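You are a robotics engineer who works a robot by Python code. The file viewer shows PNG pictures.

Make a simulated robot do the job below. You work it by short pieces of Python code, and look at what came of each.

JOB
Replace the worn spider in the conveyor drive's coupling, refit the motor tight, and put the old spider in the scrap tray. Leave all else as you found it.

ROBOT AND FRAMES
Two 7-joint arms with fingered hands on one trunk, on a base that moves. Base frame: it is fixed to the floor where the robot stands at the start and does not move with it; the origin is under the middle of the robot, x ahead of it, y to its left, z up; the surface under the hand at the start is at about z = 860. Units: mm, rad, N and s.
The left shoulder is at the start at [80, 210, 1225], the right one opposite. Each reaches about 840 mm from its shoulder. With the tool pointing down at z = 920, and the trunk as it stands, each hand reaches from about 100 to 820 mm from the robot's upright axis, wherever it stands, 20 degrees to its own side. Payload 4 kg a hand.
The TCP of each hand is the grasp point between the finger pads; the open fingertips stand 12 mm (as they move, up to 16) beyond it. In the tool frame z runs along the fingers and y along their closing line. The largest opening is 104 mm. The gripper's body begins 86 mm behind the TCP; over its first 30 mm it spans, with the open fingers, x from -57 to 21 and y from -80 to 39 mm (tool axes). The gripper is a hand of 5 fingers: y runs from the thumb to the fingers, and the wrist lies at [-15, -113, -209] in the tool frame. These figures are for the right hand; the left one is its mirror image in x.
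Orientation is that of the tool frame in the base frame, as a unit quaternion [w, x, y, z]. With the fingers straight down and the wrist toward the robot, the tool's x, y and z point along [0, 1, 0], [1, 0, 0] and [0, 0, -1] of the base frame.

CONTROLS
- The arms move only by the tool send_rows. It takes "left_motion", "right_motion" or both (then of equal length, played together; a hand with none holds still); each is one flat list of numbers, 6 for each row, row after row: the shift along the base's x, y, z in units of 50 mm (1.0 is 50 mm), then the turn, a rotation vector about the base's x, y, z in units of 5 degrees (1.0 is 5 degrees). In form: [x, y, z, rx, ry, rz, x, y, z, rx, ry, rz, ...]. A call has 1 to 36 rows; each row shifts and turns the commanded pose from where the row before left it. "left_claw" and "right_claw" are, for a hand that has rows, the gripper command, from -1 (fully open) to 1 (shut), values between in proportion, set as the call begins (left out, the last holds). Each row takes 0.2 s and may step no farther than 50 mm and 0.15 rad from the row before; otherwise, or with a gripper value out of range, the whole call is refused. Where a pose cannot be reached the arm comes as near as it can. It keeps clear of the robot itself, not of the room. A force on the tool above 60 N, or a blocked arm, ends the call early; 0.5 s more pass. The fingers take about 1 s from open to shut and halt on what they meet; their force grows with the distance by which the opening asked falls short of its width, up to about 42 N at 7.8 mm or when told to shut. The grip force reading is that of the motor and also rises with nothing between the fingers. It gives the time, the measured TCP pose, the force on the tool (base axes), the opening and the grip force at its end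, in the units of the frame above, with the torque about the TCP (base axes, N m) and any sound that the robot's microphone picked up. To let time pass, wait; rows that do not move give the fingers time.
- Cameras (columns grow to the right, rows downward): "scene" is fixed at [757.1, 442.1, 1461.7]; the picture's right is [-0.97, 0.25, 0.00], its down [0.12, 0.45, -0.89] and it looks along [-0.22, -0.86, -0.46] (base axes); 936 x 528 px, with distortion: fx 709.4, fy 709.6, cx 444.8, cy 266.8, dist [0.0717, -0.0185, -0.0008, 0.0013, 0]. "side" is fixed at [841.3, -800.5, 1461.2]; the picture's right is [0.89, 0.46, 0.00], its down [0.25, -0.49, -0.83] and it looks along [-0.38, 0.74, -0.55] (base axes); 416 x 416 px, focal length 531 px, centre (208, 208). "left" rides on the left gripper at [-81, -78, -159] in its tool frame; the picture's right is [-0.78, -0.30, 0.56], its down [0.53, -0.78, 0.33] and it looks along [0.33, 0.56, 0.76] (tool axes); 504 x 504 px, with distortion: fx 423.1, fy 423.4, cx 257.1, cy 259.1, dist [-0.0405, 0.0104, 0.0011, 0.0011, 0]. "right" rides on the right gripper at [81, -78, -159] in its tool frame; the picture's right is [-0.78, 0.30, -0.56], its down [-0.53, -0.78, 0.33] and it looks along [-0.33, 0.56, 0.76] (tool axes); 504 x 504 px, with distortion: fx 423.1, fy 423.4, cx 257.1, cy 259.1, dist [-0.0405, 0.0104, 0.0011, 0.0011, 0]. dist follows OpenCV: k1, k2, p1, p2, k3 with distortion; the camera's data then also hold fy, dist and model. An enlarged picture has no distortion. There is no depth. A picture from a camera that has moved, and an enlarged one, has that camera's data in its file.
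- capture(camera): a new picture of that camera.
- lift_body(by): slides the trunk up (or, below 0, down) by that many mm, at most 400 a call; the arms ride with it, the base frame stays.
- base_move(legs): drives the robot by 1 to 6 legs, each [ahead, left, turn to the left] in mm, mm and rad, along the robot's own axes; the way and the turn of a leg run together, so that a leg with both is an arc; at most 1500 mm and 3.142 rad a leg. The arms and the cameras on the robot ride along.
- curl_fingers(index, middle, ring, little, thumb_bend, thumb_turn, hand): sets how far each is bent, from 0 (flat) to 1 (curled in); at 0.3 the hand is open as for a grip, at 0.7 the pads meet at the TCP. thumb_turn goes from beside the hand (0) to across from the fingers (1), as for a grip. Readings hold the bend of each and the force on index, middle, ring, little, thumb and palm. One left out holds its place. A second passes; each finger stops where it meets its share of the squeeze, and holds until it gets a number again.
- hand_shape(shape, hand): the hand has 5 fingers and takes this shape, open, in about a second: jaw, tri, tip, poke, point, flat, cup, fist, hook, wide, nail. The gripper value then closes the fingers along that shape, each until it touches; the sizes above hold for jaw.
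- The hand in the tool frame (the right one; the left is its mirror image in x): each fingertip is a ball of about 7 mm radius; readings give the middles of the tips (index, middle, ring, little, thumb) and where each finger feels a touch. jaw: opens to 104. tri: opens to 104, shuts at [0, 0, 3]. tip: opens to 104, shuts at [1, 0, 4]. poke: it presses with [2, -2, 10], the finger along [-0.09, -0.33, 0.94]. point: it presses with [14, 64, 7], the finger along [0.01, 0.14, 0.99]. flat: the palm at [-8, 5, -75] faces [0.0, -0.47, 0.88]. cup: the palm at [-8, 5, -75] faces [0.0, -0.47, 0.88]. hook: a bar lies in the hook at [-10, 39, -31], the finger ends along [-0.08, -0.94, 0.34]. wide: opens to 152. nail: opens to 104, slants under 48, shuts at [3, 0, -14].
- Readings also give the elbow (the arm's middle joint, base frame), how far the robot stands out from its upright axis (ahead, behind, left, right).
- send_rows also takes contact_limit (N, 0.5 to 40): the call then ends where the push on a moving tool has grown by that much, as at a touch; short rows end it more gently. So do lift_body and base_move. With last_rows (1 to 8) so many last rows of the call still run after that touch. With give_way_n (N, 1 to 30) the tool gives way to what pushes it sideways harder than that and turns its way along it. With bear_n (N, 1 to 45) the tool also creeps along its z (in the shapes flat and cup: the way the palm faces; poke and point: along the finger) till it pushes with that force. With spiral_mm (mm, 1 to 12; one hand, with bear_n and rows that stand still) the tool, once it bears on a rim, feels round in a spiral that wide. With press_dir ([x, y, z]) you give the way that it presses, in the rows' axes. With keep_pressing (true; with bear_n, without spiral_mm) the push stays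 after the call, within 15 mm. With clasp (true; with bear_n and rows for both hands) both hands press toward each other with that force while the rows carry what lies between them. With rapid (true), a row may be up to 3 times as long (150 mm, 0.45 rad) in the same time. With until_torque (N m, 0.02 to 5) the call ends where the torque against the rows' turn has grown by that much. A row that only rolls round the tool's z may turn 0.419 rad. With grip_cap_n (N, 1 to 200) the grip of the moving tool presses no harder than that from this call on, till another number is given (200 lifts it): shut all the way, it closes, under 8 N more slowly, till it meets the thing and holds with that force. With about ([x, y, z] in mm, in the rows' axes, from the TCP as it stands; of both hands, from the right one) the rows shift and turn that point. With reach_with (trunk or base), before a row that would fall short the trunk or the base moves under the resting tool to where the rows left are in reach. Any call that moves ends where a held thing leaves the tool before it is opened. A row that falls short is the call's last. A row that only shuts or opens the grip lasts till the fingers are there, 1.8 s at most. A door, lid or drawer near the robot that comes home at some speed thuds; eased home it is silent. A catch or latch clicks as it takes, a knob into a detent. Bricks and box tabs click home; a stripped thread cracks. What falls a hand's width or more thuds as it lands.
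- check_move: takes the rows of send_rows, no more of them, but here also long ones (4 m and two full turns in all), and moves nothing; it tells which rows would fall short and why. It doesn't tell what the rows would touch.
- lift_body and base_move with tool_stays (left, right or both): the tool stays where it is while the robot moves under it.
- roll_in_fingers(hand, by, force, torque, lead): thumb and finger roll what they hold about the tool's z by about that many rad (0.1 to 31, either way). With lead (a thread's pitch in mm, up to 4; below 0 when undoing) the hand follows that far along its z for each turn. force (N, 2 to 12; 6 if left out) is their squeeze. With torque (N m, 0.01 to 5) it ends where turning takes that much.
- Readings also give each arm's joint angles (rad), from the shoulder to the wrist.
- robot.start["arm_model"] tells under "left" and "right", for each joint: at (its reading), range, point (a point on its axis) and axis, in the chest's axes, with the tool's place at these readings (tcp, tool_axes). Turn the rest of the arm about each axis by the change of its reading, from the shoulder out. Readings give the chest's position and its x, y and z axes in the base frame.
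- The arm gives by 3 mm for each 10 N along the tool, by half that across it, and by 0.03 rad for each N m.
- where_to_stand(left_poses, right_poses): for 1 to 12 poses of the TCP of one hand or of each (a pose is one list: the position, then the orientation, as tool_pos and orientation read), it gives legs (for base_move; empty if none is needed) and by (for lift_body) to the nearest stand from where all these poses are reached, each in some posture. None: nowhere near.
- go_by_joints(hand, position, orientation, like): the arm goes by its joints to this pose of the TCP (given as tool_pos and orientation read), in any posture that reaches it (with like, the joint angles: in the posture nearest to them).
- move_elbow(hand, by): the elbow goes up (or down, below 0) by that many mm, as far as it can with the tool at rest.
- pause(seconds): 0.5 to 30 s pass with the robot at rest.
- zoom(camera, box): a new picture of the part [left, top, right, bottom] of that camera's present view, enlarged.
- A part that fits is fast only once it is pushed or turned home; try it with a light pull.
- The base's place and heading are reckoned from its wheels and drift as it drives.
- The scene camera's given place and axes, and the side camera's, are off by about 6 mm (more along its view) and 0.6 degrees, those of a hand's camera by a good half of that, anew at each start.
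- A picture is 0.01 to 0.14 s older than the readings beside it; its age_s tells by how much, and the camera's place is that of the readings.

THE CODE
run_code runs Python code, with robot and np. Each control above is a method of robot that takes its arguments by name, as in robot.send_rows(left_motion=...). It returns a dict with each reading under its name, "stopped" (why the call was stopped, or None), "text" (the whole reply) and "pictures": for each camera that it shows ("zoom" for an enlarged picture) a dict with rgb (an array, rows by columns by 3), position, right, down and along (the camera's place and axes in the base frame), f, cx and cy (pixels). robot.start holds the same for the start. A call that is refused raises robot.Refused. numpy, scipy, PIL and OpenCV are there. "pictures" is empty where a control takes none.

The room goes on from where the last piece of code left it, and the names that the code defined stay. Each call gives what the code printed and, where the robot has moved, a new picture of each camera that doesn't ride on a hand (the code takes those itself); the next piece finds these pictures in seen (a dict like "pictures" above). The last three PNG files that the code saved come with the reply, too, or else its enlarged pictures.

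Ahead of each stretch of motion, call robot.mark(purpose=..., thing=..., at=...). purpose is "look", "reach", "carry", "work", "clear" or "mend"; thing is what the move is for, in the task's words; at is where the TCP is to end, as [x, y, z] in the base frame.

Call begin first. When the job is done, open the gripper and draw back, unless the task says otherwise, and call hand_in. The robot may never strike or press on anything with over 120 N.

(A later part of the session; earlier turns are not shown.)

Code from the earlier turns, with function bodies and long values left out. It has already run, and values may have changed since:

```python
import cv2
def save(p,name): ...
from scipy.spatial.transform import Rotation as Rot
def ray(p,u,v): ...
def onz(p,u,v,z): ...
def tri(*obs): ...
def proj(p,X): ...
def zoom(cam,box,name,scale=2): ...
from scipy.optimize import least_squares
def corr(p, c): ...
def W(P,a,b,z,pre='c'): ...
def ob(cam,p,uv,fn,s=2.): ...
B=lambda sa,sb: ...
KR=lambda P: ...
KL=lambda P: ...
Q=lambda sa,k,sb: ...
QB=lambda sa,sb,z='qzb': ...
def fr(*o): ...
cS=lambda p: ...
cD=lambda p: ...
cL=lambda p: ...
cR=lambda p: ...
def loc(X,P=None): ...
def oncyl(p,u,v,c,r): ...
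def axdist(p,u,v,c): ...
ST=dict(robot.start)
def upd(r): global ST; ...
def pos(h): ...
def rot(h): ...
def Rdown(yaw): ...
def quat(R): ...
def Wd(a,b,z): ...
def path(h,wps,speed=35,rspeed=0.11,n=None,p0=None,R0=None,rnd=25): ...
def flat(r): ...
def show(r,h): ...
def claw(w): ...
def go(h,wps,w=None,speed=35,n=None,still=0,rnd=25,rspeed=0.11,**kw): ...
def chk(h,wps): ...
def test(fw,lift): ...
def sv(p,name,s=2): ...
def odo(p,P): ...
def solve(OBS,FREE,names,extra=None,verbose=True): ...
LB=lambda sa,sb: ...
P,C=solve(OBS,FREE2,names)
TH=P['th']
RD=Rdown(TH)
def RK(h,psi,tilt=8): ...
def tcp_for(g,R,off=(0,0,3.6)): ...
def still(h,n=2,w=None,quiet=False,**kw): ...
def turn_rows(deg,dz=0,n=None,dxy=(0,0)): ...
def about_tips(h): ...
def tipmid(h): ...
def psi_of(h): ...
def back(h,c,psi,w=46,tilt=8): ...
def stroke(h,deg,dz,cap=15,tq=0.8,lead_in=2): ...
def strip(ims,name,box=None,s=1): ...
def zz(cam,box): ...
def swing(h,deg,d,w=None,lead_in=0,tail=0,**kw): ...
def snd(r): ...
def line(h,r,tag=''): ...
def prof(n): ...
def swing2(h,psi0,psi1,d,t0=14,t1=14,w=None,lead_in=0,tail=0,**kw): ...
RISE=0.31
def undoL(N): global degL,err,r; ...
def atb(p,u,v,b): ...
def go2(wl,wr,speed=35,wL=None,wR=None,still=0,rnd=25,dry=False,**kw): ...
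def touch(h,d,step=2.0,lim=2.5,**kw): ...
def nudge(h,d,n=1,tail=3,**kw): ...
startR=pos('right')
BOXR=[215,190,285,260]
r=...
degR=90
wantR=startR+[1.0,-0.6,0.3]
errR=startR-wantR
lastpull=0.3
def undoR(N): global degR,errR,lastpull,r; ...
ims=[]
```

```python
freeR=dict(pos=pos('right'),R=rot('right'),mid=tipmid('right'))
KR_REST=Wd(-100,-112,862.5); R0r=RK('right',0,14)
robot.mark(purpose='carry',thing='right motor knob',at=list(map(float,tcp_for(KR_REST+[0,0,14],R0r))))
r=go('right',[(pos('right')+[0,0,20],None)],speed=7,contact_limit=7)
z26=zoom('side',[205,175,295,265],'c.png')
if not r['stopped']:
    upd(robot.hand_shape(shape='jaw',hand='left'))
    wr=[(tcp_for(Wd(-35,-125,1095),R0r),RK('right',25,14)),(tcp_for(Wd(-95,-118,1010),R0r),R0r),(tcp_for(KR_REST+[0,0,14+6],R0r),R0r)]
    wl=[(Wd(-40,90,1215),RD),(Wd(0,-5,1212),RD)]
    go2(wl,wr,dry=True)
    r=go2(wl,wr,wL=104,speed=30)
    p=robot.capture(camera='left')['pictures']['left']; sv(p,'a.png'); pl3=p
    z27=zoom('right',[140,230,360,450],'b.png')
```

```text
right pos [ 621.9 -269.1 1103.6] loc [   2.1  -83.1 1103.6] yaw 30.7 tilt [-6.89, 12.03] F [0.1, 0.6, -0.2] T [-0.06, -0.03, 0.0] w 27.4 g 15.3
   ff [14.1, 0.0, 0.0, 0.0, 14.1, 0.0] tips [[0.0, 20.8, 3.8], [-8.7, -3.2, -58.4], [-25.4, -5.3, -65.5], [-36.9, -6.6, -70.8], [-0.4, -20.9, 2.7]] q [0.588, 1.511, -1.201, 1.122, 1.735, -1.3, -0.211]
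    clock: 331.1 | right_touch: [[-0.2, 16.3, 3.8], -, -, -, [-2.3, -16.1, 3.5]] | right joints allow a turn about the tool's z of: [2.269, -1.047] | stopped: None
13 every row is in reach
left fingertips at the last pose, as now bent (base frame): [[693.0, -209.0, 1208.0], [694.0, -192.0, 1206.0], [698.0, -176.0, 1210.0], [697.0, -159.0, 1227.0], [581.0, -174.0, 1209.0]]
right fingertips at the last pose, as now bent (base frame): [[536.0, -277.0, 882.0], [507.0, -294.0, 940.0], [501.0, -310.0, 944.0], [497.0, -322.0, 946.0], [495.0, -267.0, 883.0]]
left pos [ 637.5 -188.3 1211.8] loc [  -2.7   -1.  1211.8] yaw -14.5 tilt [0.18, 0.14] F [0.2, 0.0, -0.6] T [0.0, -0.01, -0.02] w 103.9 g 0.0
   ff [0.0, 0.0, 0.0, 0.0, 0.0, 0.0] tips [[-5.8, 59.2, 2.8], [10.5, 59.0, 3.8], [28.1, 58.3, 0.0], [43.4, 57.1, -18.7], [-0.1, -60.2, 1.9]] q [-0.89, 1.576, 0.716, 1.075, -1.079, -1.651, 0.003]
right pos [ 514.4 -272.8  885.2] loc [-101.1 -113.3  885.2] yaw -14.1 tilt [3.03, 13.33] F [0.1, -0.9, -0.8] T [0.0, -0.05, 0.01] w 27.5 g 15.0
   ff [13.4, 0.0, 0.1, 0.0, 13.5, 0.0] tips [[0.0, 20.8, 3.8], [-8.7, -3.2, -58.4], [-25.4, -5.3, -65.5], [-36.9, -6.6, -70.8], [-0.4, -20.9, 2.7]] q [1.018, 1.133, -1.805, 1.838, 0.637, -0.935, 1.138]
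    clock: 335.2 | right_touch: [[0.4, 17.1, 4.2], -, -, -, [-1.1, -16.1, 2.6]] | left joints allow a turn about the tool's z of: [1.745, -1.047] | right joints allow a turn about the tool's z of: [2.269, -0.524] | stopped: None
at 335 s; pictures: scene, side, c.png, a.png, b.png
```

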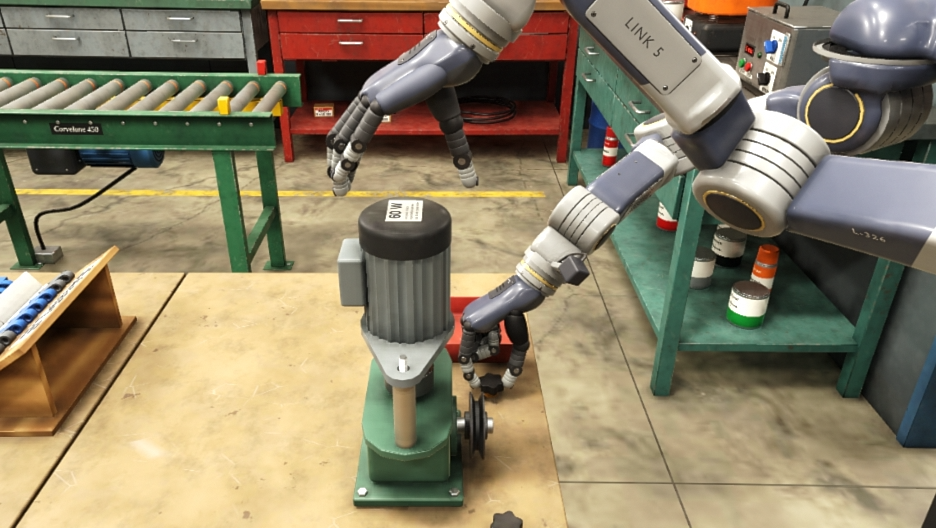

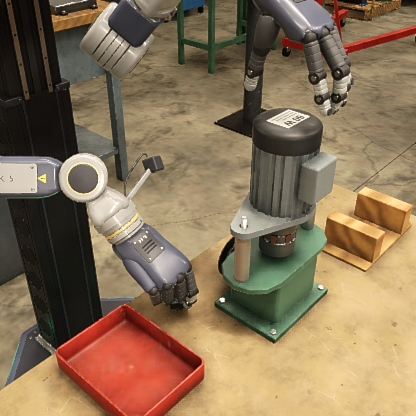

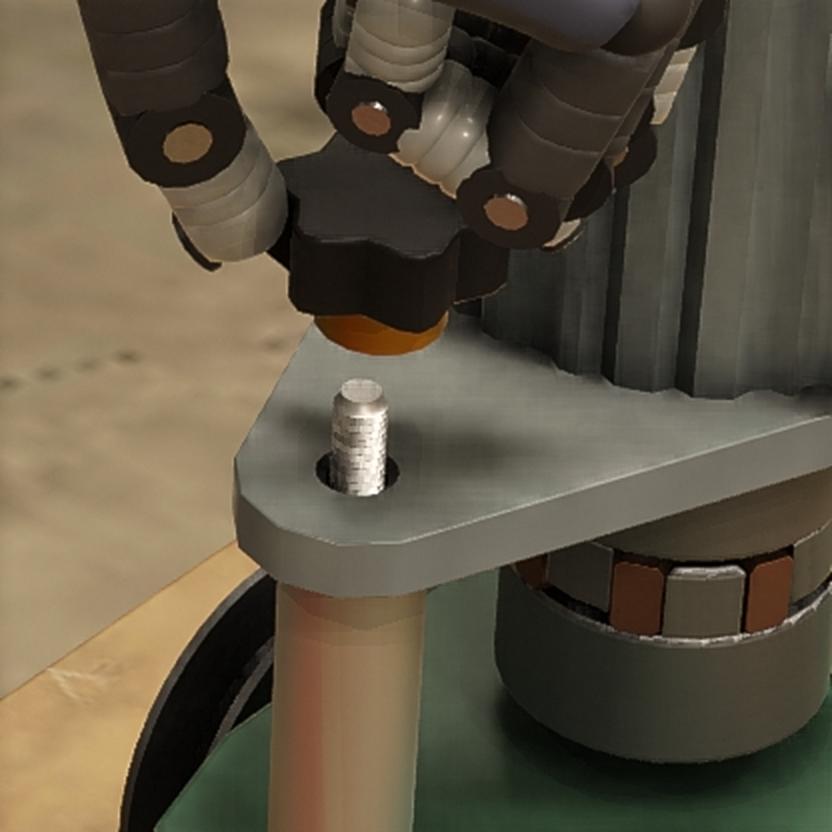

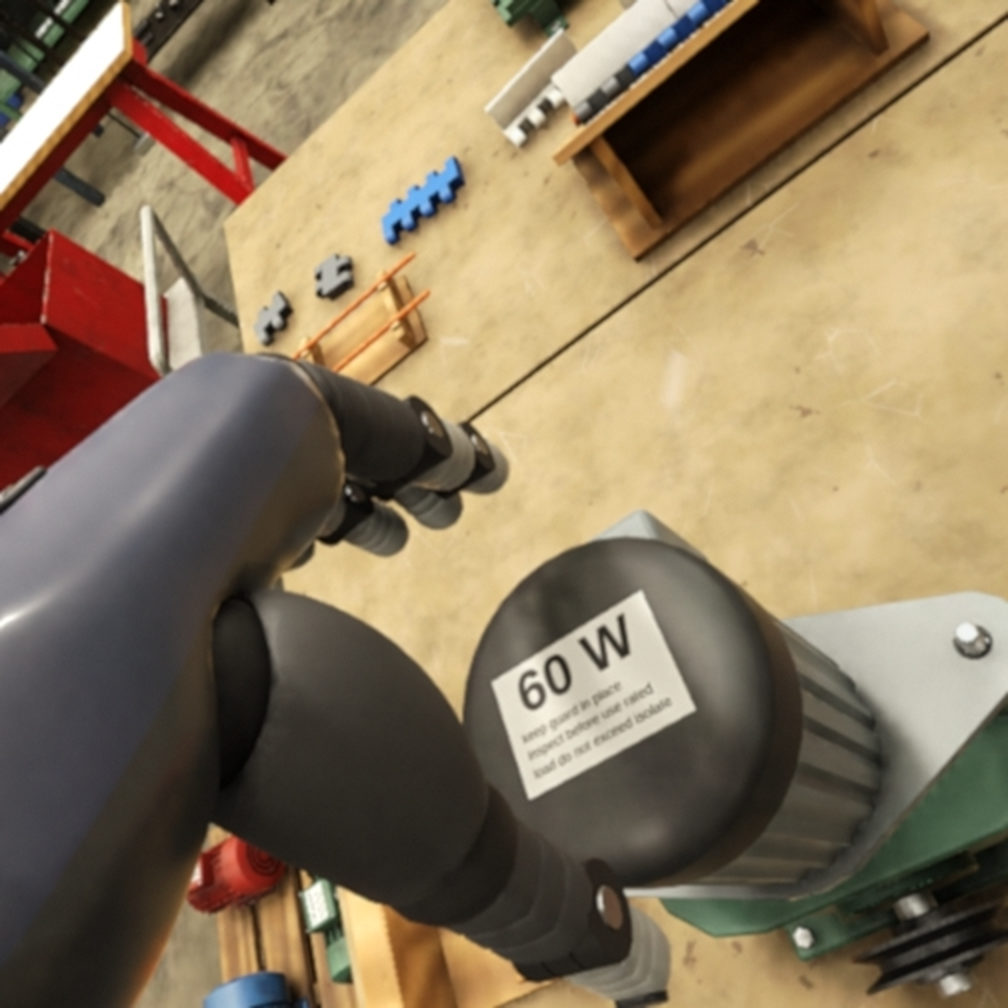

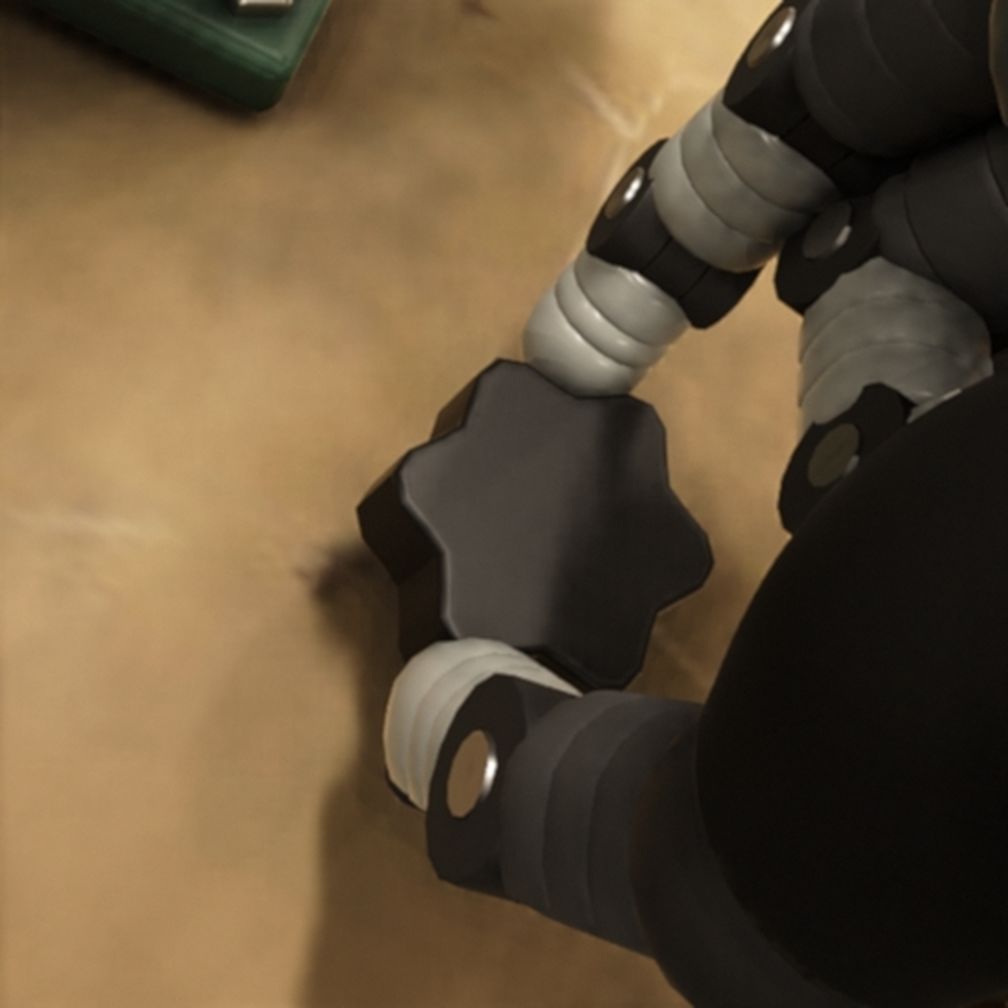

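```python
z28=zoom('left',[225,265,385,425],'a.png')
z29=zoom('left',[440,275,504,350],'b.png')
r=touch('right',[0,0,-11],lim=3.5)
print(tipmid('right'))
z30=zoom('side',[245,210,315,280],'c.png')
```

```text
right pos [ 516.  -273.4  883.4] loc [ -99.4 -113.5  883.4] yaw -14.1 tilt [3.03, 13.33] F [0.6, -0.1, 0.6] T [-0.04, 0.0, 0.01] w 27.6 g 15.0
   ff [13.3, 0.0, 0.0, 0.0, 13.2, 0.1] tips [[0.0, 20.8, 3.8], [-8.7, -3.2, -58.4], [-25.4, -5.3, -65.5], [-36.9, -6.6, -70.8], [0.7, -21.3, 2.6]] q [1.019, 1.122, -1.81, 1.831, 0.628, -0.929, 1.134]
    clock: 336.8 | right_touch: [[-0.1, 16.6, 4.6], -, -, -, [0.5, -15.8, 2.9]] | right joints allow a turn about the tool's z of: [2.269, -0.524] | stopped in row 5 (right hand): the force on the tool changed by as much as was asked; the commanded pose now lies on the row's line, as far along as the tool got | stopped: stopped in row 5 (right hand): the force on the tool changed by as much as was asked; the commanded pose now lies on the row's line, as far along as the tool got
[ 516.  -272.3  880.4]
at 337 s; pictures: scene, side, a.png, b.png, c.png
```

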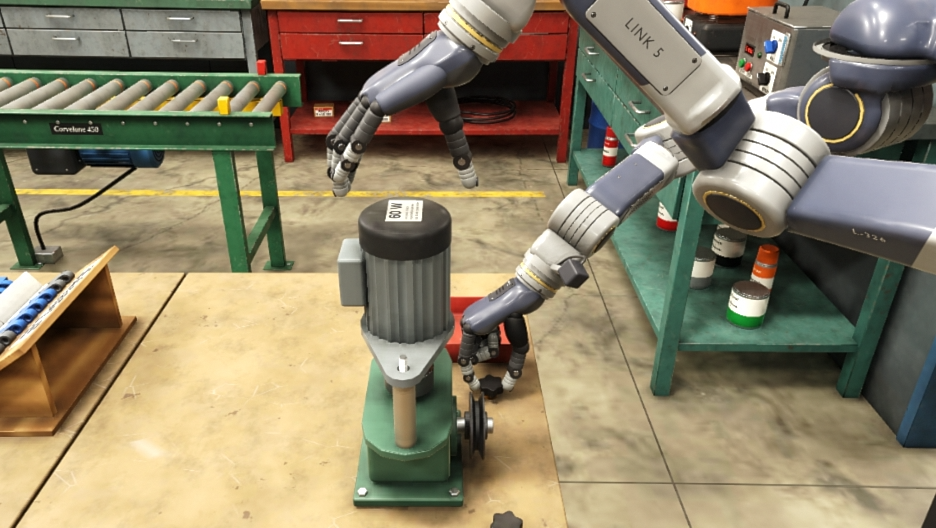

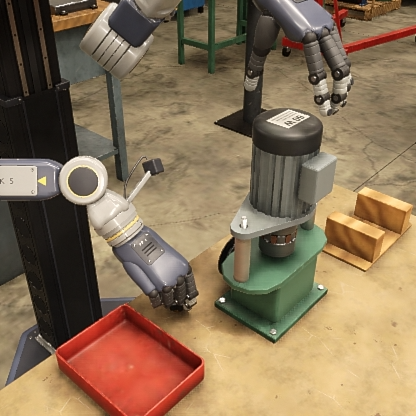

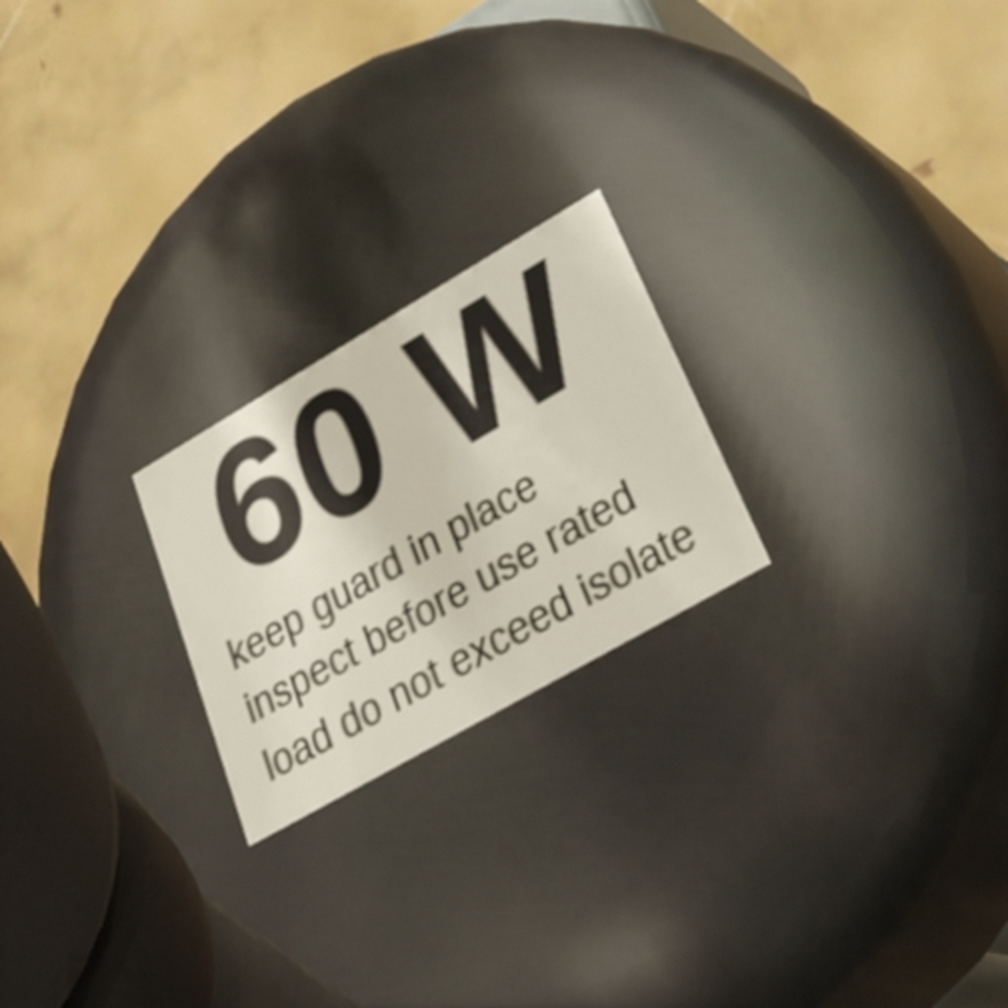

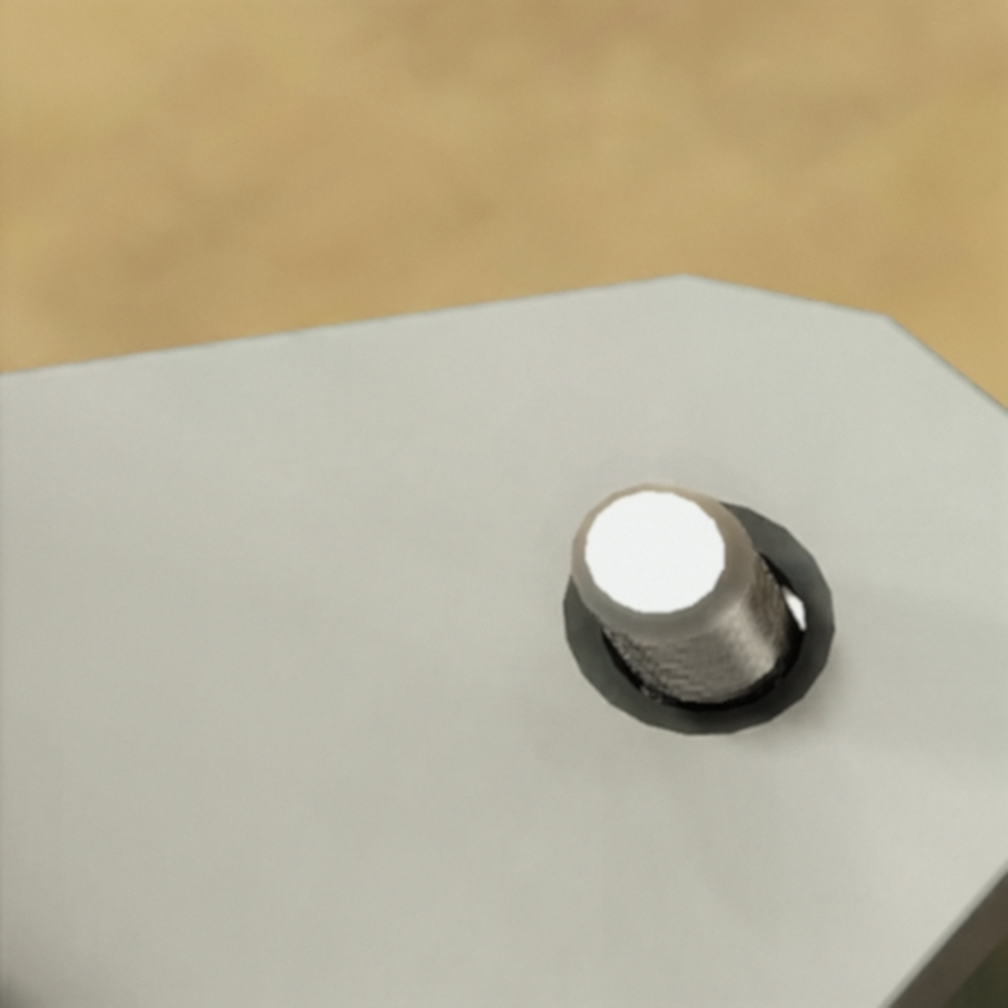

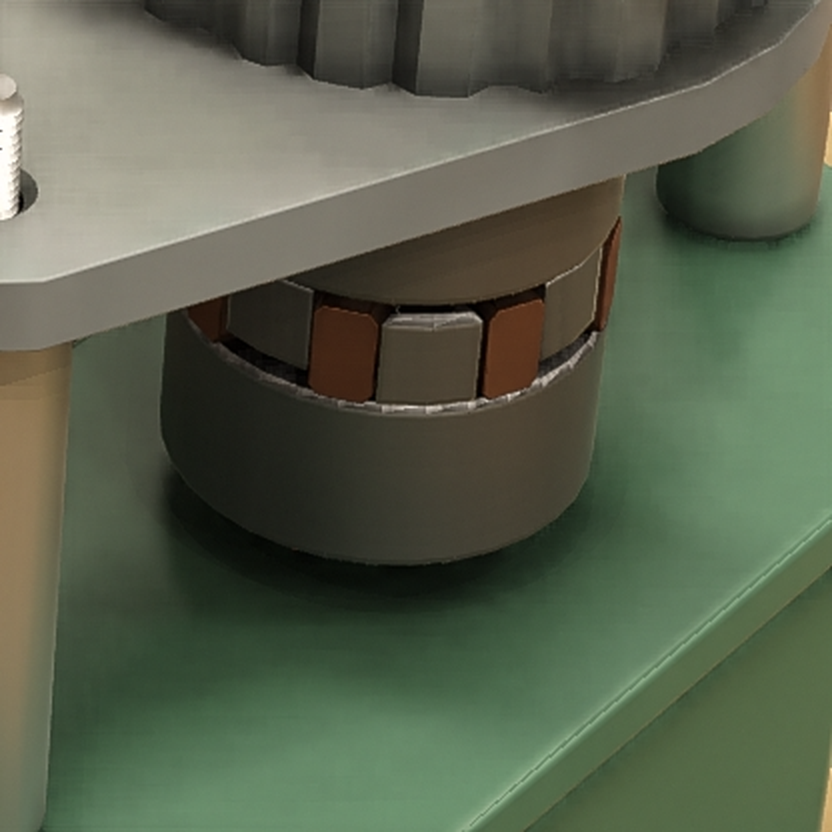

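```python
r=nudge('right',[0,0,-3])
def label_fit(p,uvs):
    pts=np.array([[P['la'],P['lb'],0],[P['la'],-P['lb'],0],[-P['la'],-P['lb'],0],[-P['la'],P['lb'],0]])
    def f(x): return (proj(p,Rot.from_euler('z',x[3]).apply(pts)+x[:3])-np.array(uvs)).ravel()
    s=least_squares(f,[*onz(p,*np.mean(uvs,0),p['position'][2]-180),TH]); return s.x,s.fun
x,f=label_fit(cL(z28),[(132,476),(599,188),(771,563),(249,846)]); print(x[:3],loc(x[:3]),np.degrees(x[3]),f)
print('stud R',loc(onz(cL(z29),655,551,1070)),'hole',loc(onz(cL(z29),698,617,1055.4)))
print(loc(tri((cL(z29),655,551),(cD(z26),362,390))[0]))
for n,uv in dict(legL=(344,350),jaw=(430,365),legR=(514,350),upL=(268,325),upR=(572,305),hubtop=(430,405),jawtop=(430,322),legtop=(345,309)).items():
    q=loc(oncyl(cD(z30),*uv,[P['cx'],P['cy']],27.3)); print(n,q,np.degrees(np.arctan2(q[1],q[0])).round(1))
```

```text
t 337.6 psi 0.2 tcp [ 515.6 -272.4  881. ] mid [ 515.9 -271.7  877.5] w 27.7 Fm [-1.63, -0.03, 5.62] Tz -0.04 ff 13.2 15.1  
[ 638.9 -187.8 1181.5] [  -1.4   -0.1 1181.5] -14.379645201664868 [-0.1 -0.2  0.1  0.3 -0.  -0.3 -0.   0.2]
stud R [  -2.   -85.5 1070. ] hole [  -2.   -85.4 1055.4]
[  -0.9  -85.  1068. ]
legL [  10.6  -25.2 1003.9] -67.2
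jaw [  19.3  -19.3 1002.7] -45.1
legR [  25.3  -10.3 1003. ] -22.1
upL [   0.7  -27.3 1003.9] -88.4
upR [  27.3   -1.2 1005.8] -2.5
hubtop [ 19.6 -19.  996.6] -44.0
jawtop [  18.9  -19.7 1009.2] -46.1
legtop [  10.3  -25.3 1010. ] -67.8
at 338 s; pictures: scene, side
```

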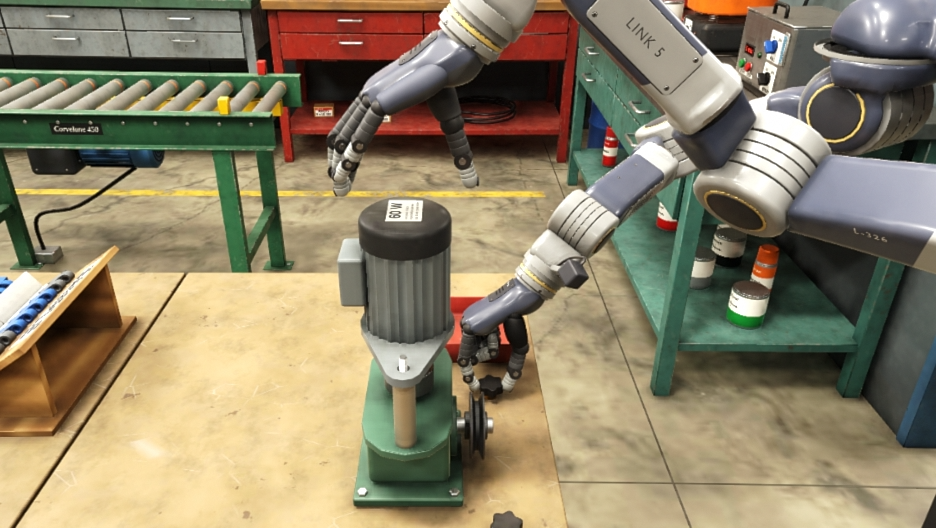

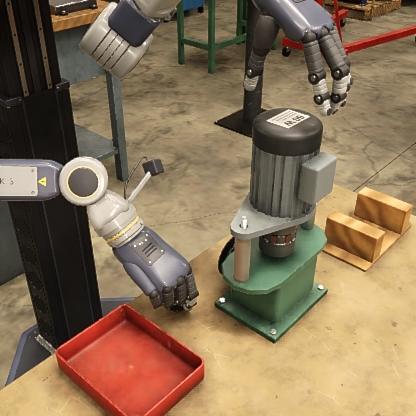

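```python
restR=dict(pos=pos('right'),R=rot('right'),mid=tipmid('right'))
robot.mark(purpose='clear',thing='right motor knob',at=list(map(float,Wd(-70,-165,1060))))
r=still('right',1,w=58,quiet=True); line('right',r)
z31=zoom('right',[140,230,360,450],'c.png')
GM=Wd(-0.5,-5,1161)
robot.mark(purpose='reach',thing='motor',at=list(map(float,GM)))
wl=[(Wd(-0.5,-5,1198),RD),(GM,RD)]
wr=[(pos('right')+[0,0,50],None),(Wd(-70,-165,1060),RD)]
r=go2(wl,wr,speed=30,rnd=10)
z32=zoom('scene',[310,140,510,290],'a.png',1)
z33=zoom('side',[220,50,360,190],'b.png')
```

```text
t 339.9 psi 0.2 tcp [ 515.7 -272.5  880.9] mid [ 515.8 -272.2  877.3] w 56.9 Fm [-0.19, -0.04, 0.63] Tz -0.01 ff 0.0 0.1  
left pos [ 639.8 -192.1 1161.4] loc [   0.5   -4.1 1161.4] yaw -14.5 tilt [0.16, -0.02] F [0.4, -0.9, 0.1] T [0.02, 0.01, 0.02] w 103.9 g 0.0
   ff [0.0, 0.1, 0.1, 0.0, 0.1, 0.0] tips [[-5.8, 59.2, 2.8], [10.5, 59.0, 3.8], [28.1, 58.3, 0.0], [43.4, 57.1, -18.7], [-0.1, -60.2, 1.9]] q [-0.92, 1.447, 0.745, 1.157, -1.031, -1.587, 0.007]
right pos [ 530.8 -329.8 1058.9] loc [ -71.1 -164.5 1058.9] yaw -14.4 tilt [0.2, 0.3] F [-0.5, 0.4, -0.2] T [0.02, -0.01, -0.02] w 57.0 g 0.1
   ff [0.0, 0.0, 0.0, 0.0, 0.0, 0.0] tips [[-1.0, 36.5, 4.1], [-8.6, -2.5, -47.5], [-24.9, -6.7, -56.6], [-35.9, -8.4, -61.8], [-0.1, -36.4, 3.1]] q [0.922, 1.585, -1.433, 1.847, 1.098, -1.306, 0.965]
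    clock: 342.1 | left joints allow a turn about the tool's z of: [1.745, -1.222] | right joints allow a turn about the tool's z of: [1.571, -3.142] | stopped: None
at 342 s; pictures: scene, side, c.png, a.png, b.png
```

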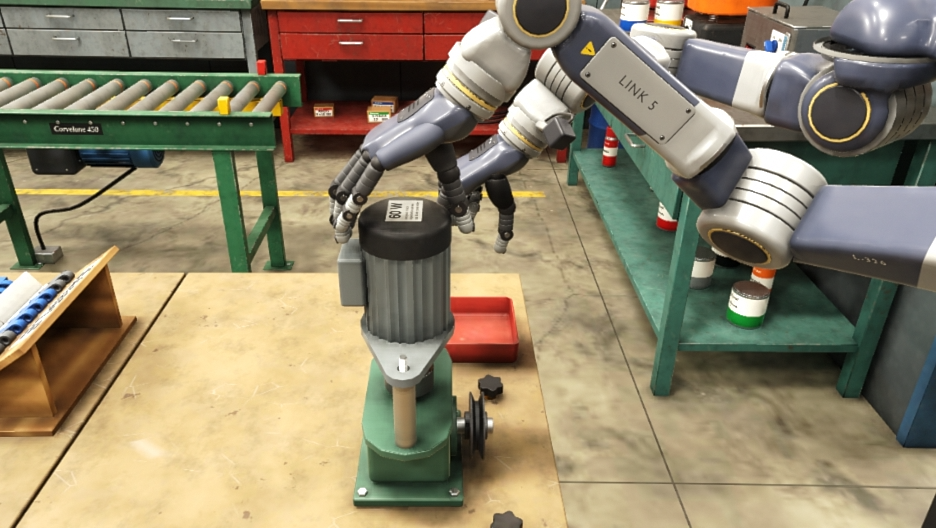

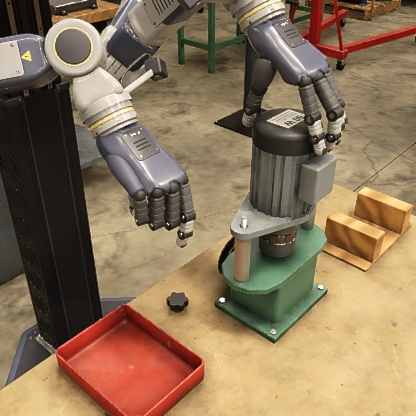

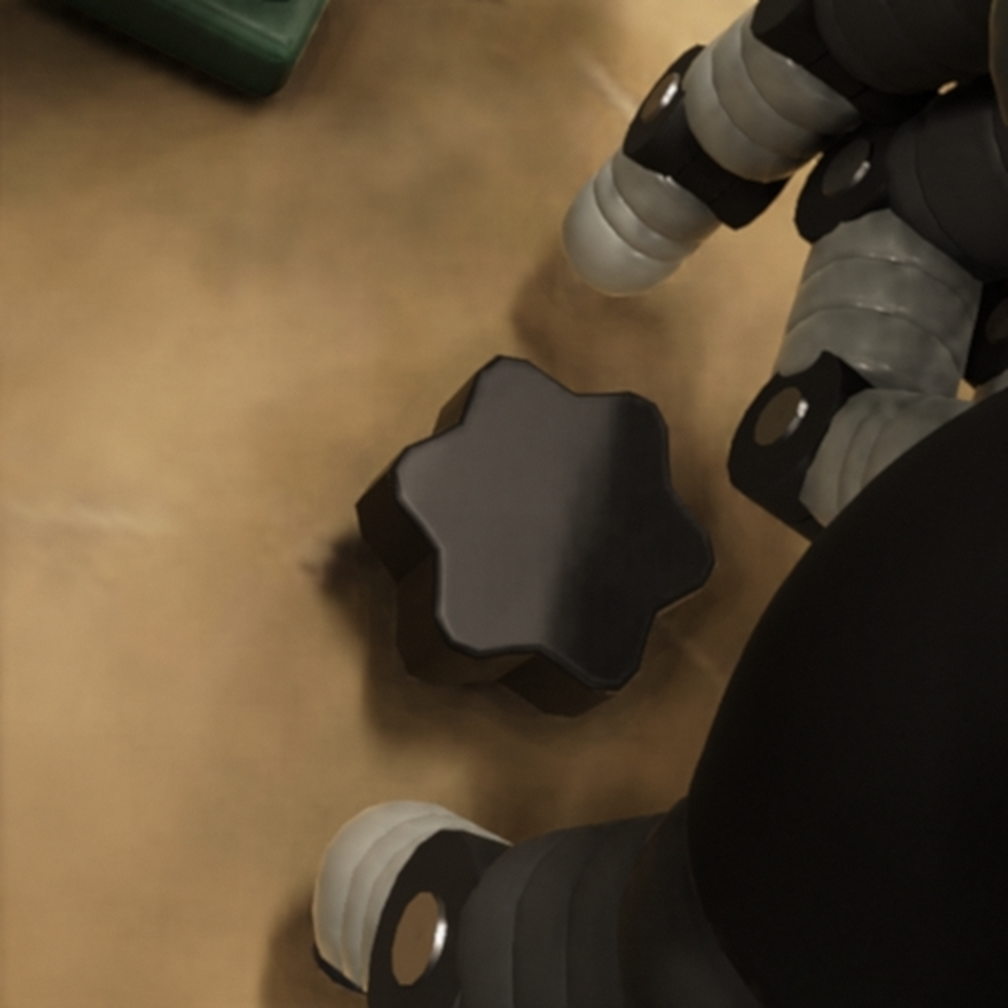

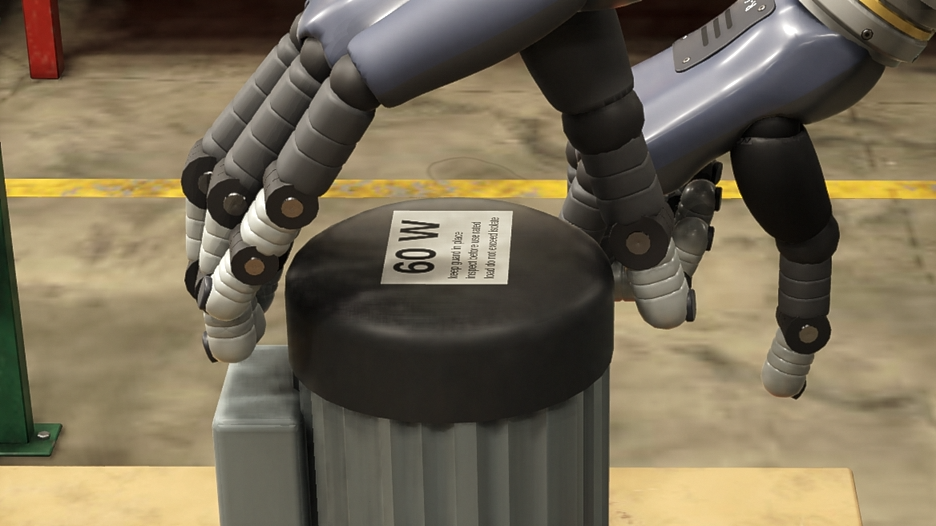

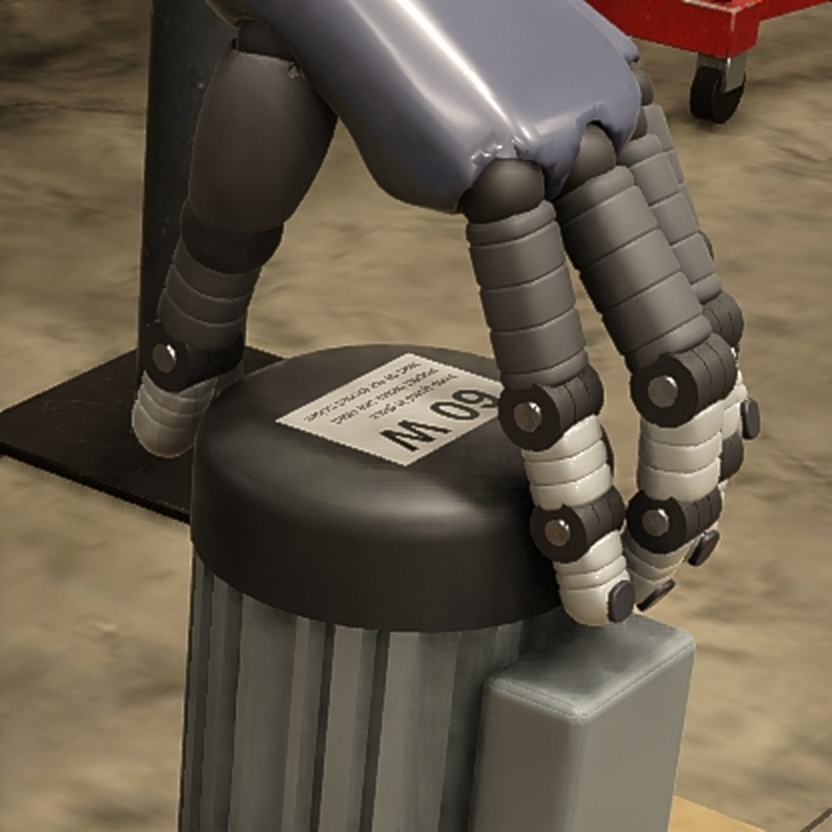

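```python
r=still('left',3,w=0,grip_cap_n=200)
z32=zoom('scene',[310,140,510,290],'a.png',1)
z33=zoom('side',[220,50,360,190],'b.png')
```

```text
left pos [ 639.4 -191.7 1161.3] loc [  -0.    -3.8 1161.3] yaw -14.7 tilt [-0.16, 0.02] F [-2.1, -0.1, -0.6] T [-0.01, 0.08, -0.05] w 82.1 g 42.4
   ff [21.9, 11.5, 5.3, 0.0, 40.7, 0.1] tips [[-5.6, 48.5, 4.4], [10.9, 51.2, 4.4], [28.5, 47.0, 0.2], [42.8, 54.1, -18.0], [-0.7, -46.9, 2.8]] q [-0.918, 1.447, 0.745, 1.155, -1.03, -1.588, 0.005]
    clock: 343.6 | left_mean force: [-0.63, 0.43, 0.14] | left_touch: [[-5.9, 45.5, 4.4], [10.3, 47.3, 3.9], [25.7, 43.6, 0.1], -, [-0.8, -43.0, 1.2]] | right_mean force: [-0.19, 0.08, -0.09] | left joints allow a turn about the tool's z of: [1.745, -1.222] | stopped: None
at 344 s; pictures: scene, side, a.png, b.png
```

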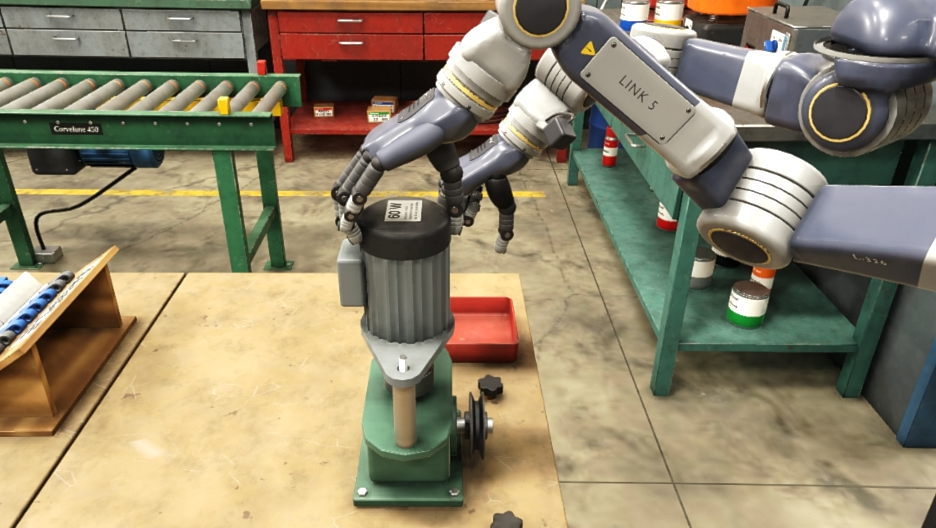

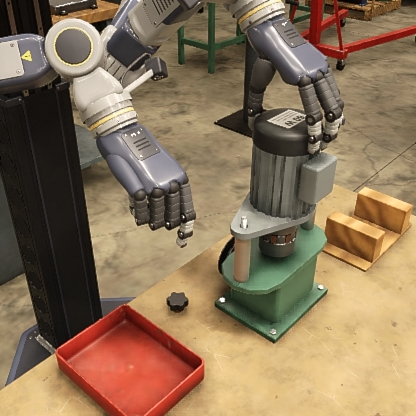

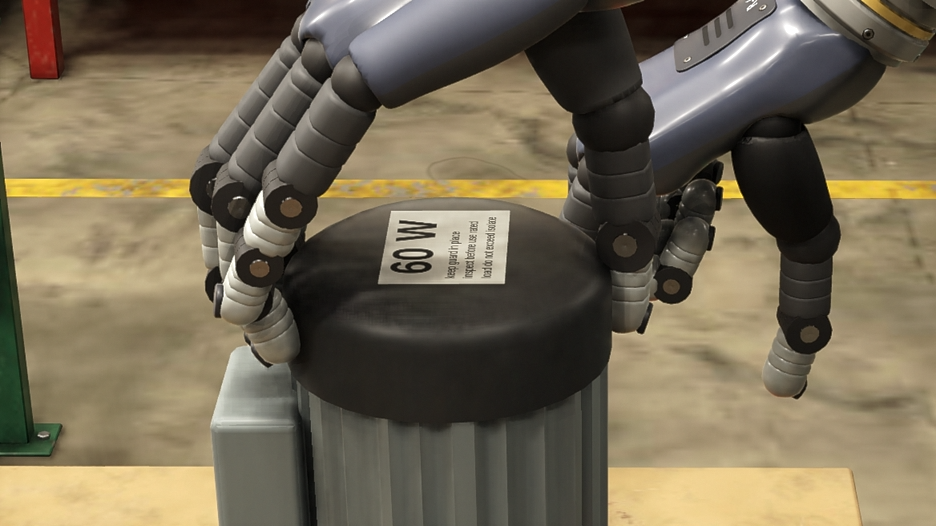

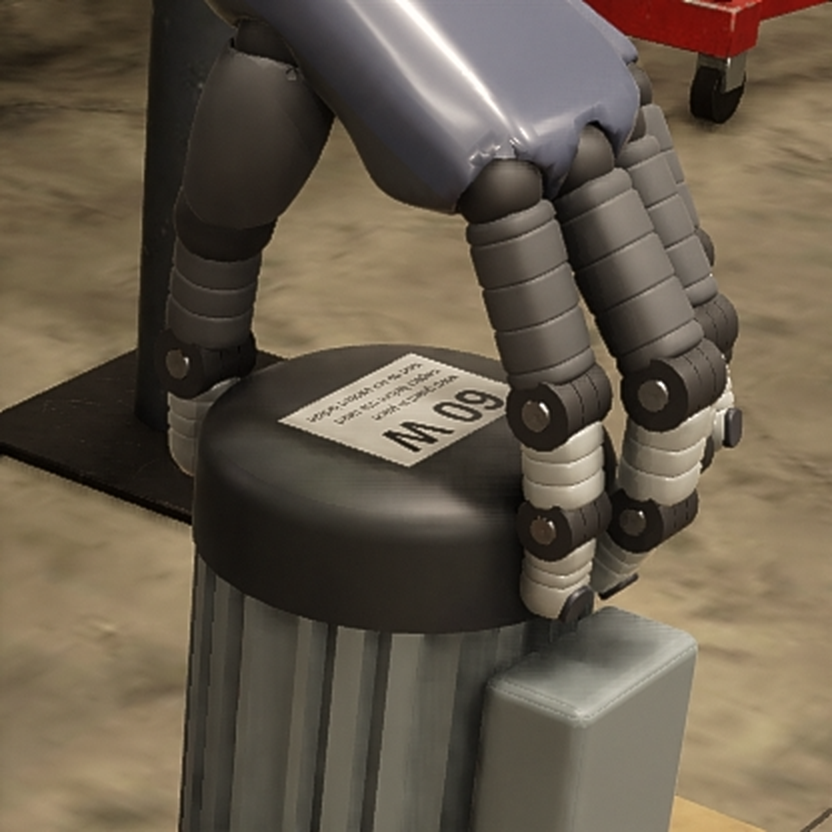

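```python
gripM=dict(pos=pos('left'),R=rot('left'))
z34=zoom('left',[200,240,400,440],'c.png')
robot.mark(purpose='carry',thing='motor',at=[734.,54.,1034.])
r=go('left',[(pos('left')+[0,0,18],None)],speed=3,still=3)
z35=zoom('side',[215,185,335,305],'b.png')
z32=zoom('scene',[310,140,510,290],'a.png',1)
```

```text
left pos [ 639.4 -192.2 1178.3] loc [   0.1   -4.3 1178.3] yaw -14.5 tilt [-0.39, 0.13] F [-0.5, 0.2, -24.1] T [-0.02, 0.23, -0.01] w 82.2 g 41.8
   ff [23.2, 12.2, 7.0, 0.0, 41.7, 0.0] tips [[-7.2, 48.0, 3.1], [11.6, 52.4, 4.5], [28.2, 46.7, 0.2], [42.8, 54.1, -18.0], [-2.2, -46.1, 3.6]] q [-0.906, 1.492, 0.724, 1.127, -1.042, -1.623, 0.009]
    clock: 346.1 | left_mean force: [-0.25, 0.87, -24.42] | left_touch: [[-7.9, 45.7, 1.8], [11.3, 47.4, 4.4], [27.1, 42.6, 0.0], -, [-1.7, -41.8, 2.1]] | right_mean force: [-0.11, 0.12, -0.11] | left joints allow a turn about the tool's z of: [1.745, -1.222] | stopped: None
at 346 s; pictures: scene, side, c.png, b.png, a.png
```

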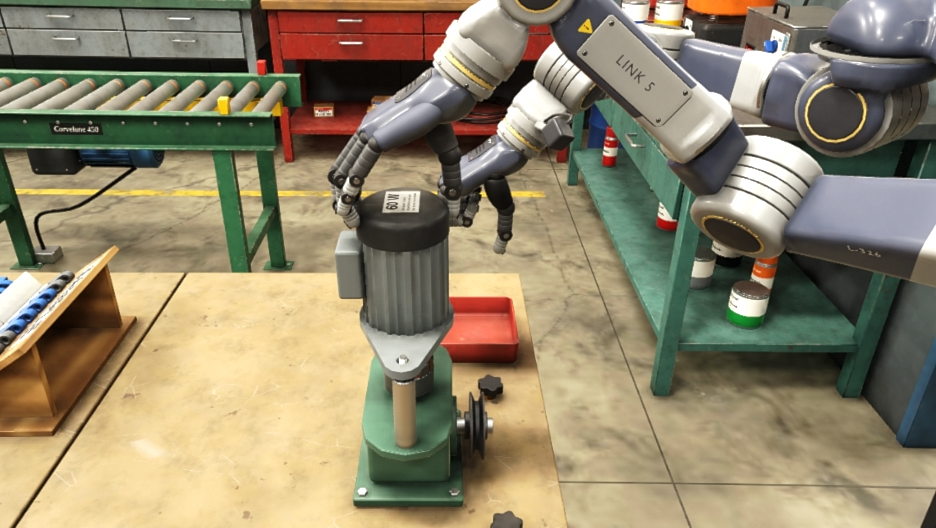

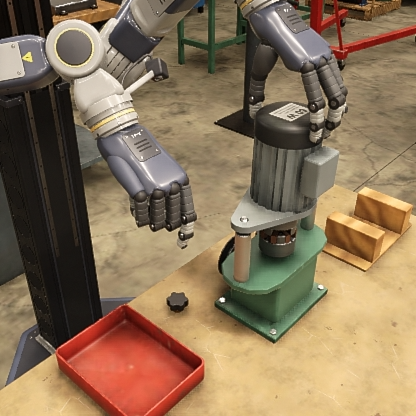

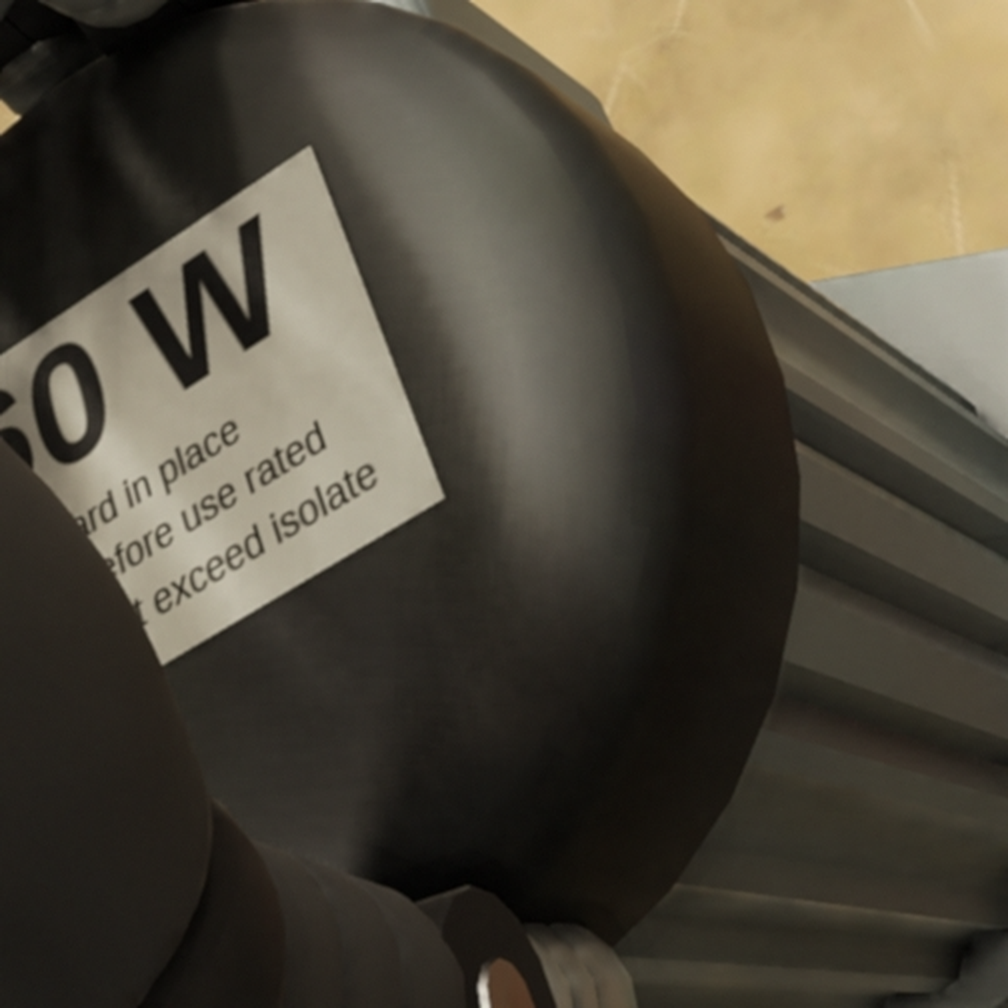

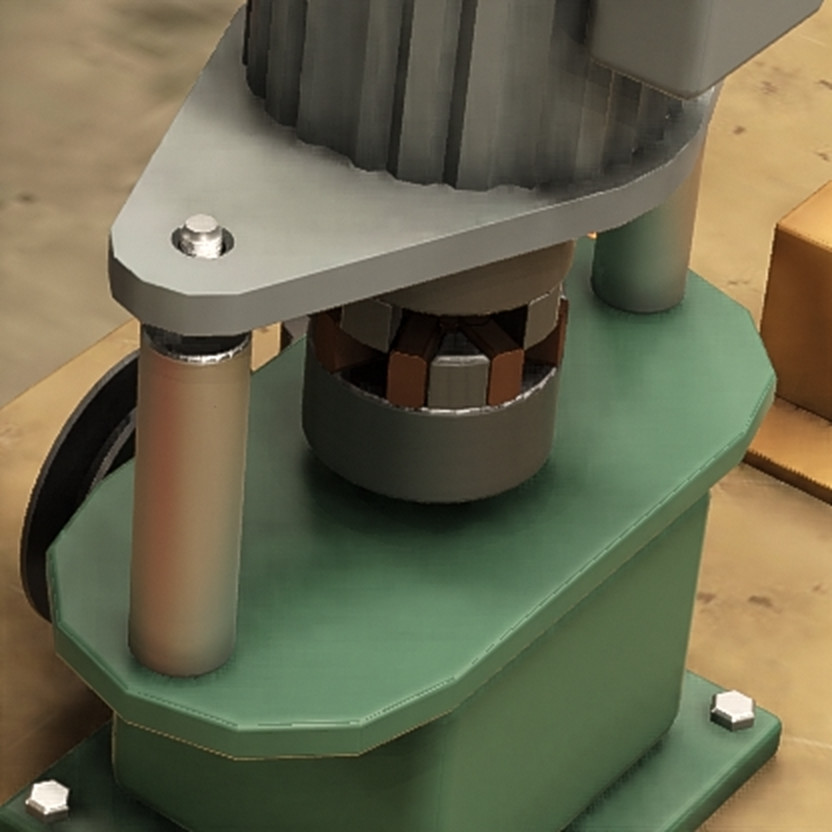

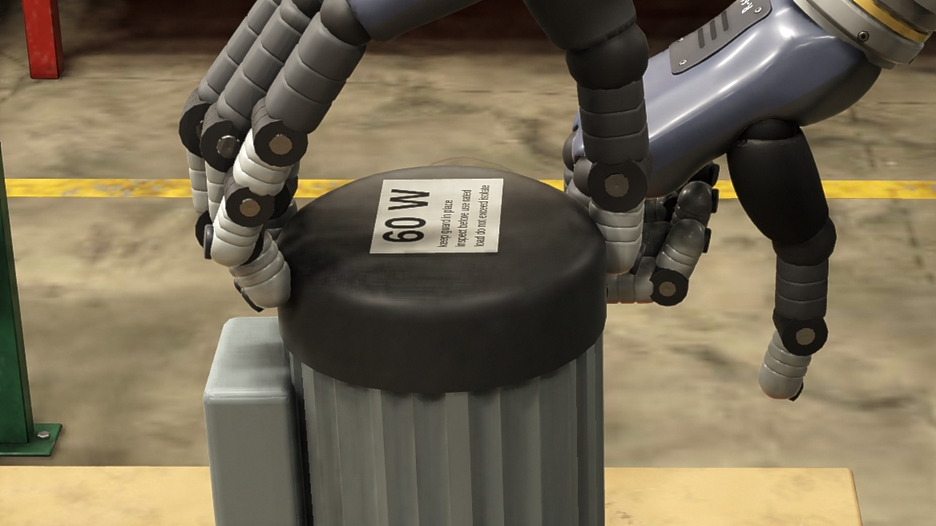

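```python
def label_pts(p,thr=None):
    g=cv2.cvtColor(p['rgb'],cv2.COLOR_RGB2GRAY)
    t,m=cv2.threshold(cv2.GaussianBlur(g,(3,3),0),thr or 140,255,cv2.THRESH_BINARY)
    return g,m
za=zoom('left',[200,240,400,440],'a.png'); t0=ST['clock']
r=upd(robot.pause(seconds=2)); show(r,'left')
zb=zoom('left',[200,240,400,440],'b.png')
def shift(a,b,box):
    A=cv2.cvtColor(a['rgb'],cv2.COLOR_RGB2GRAY).astype(np.float32);Bq=cv2.cvtColor(b['rgb'],cv2.COLOR_RGB2GRAY).astype(np.float32)
    t=A[box[1]:box[3],box[0]:box[2]]; m=cv2.matchTemplate(Bq,t,cv2.TM_CCOEFF_NORMED); _,v,_,l=cv2.minMaxLoc(m); return l[0]-box[0],l[1]-box[1],round(v,2)
print(shift(z34,za,(130,200,400,520)),shift(za,zb,(200,250,450,550)))
```

```text
left pos [ 639.5 -192.2 1177.8] loc [   0.2   -4.3 1177.8] yaw -14.5 tilt [-0.39, 0.13] F [-1.6, -0.3, -25.3] T [0.01, 0.23, -0.01] w 82.0 g 42.1
   ff [23.0, 12.2, 7.3, 0.0, 41.4, 0.0] tips [[-7.2, 48.0, 3.1], [11.6, 52.4, 4.5], [28.2, 46.7, 0.2], [42.8, 54.1, -18.0], [-2.2, -46.1, 3.6]] q [-0.908, 1.491, 0.724, 1.127, -1.042, -1.621, 0.009]
    clock: 348.1 | left_mean force: [-0.33, 0.56, -24.97] | left_touch: [[-6.8, 45.8, 2.3], [12.2, 47.3, 4.8], [26.7, 43.2, 0.1], -, [-1.3, -41.7, 2.2]] | right_mean force: [0.21, -0.22, -0.03] | stopped: None
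(39, 23, 0.92) (4, 1, 1.0)
at 348 s; pictures: scene, side, a.png, b.png
```

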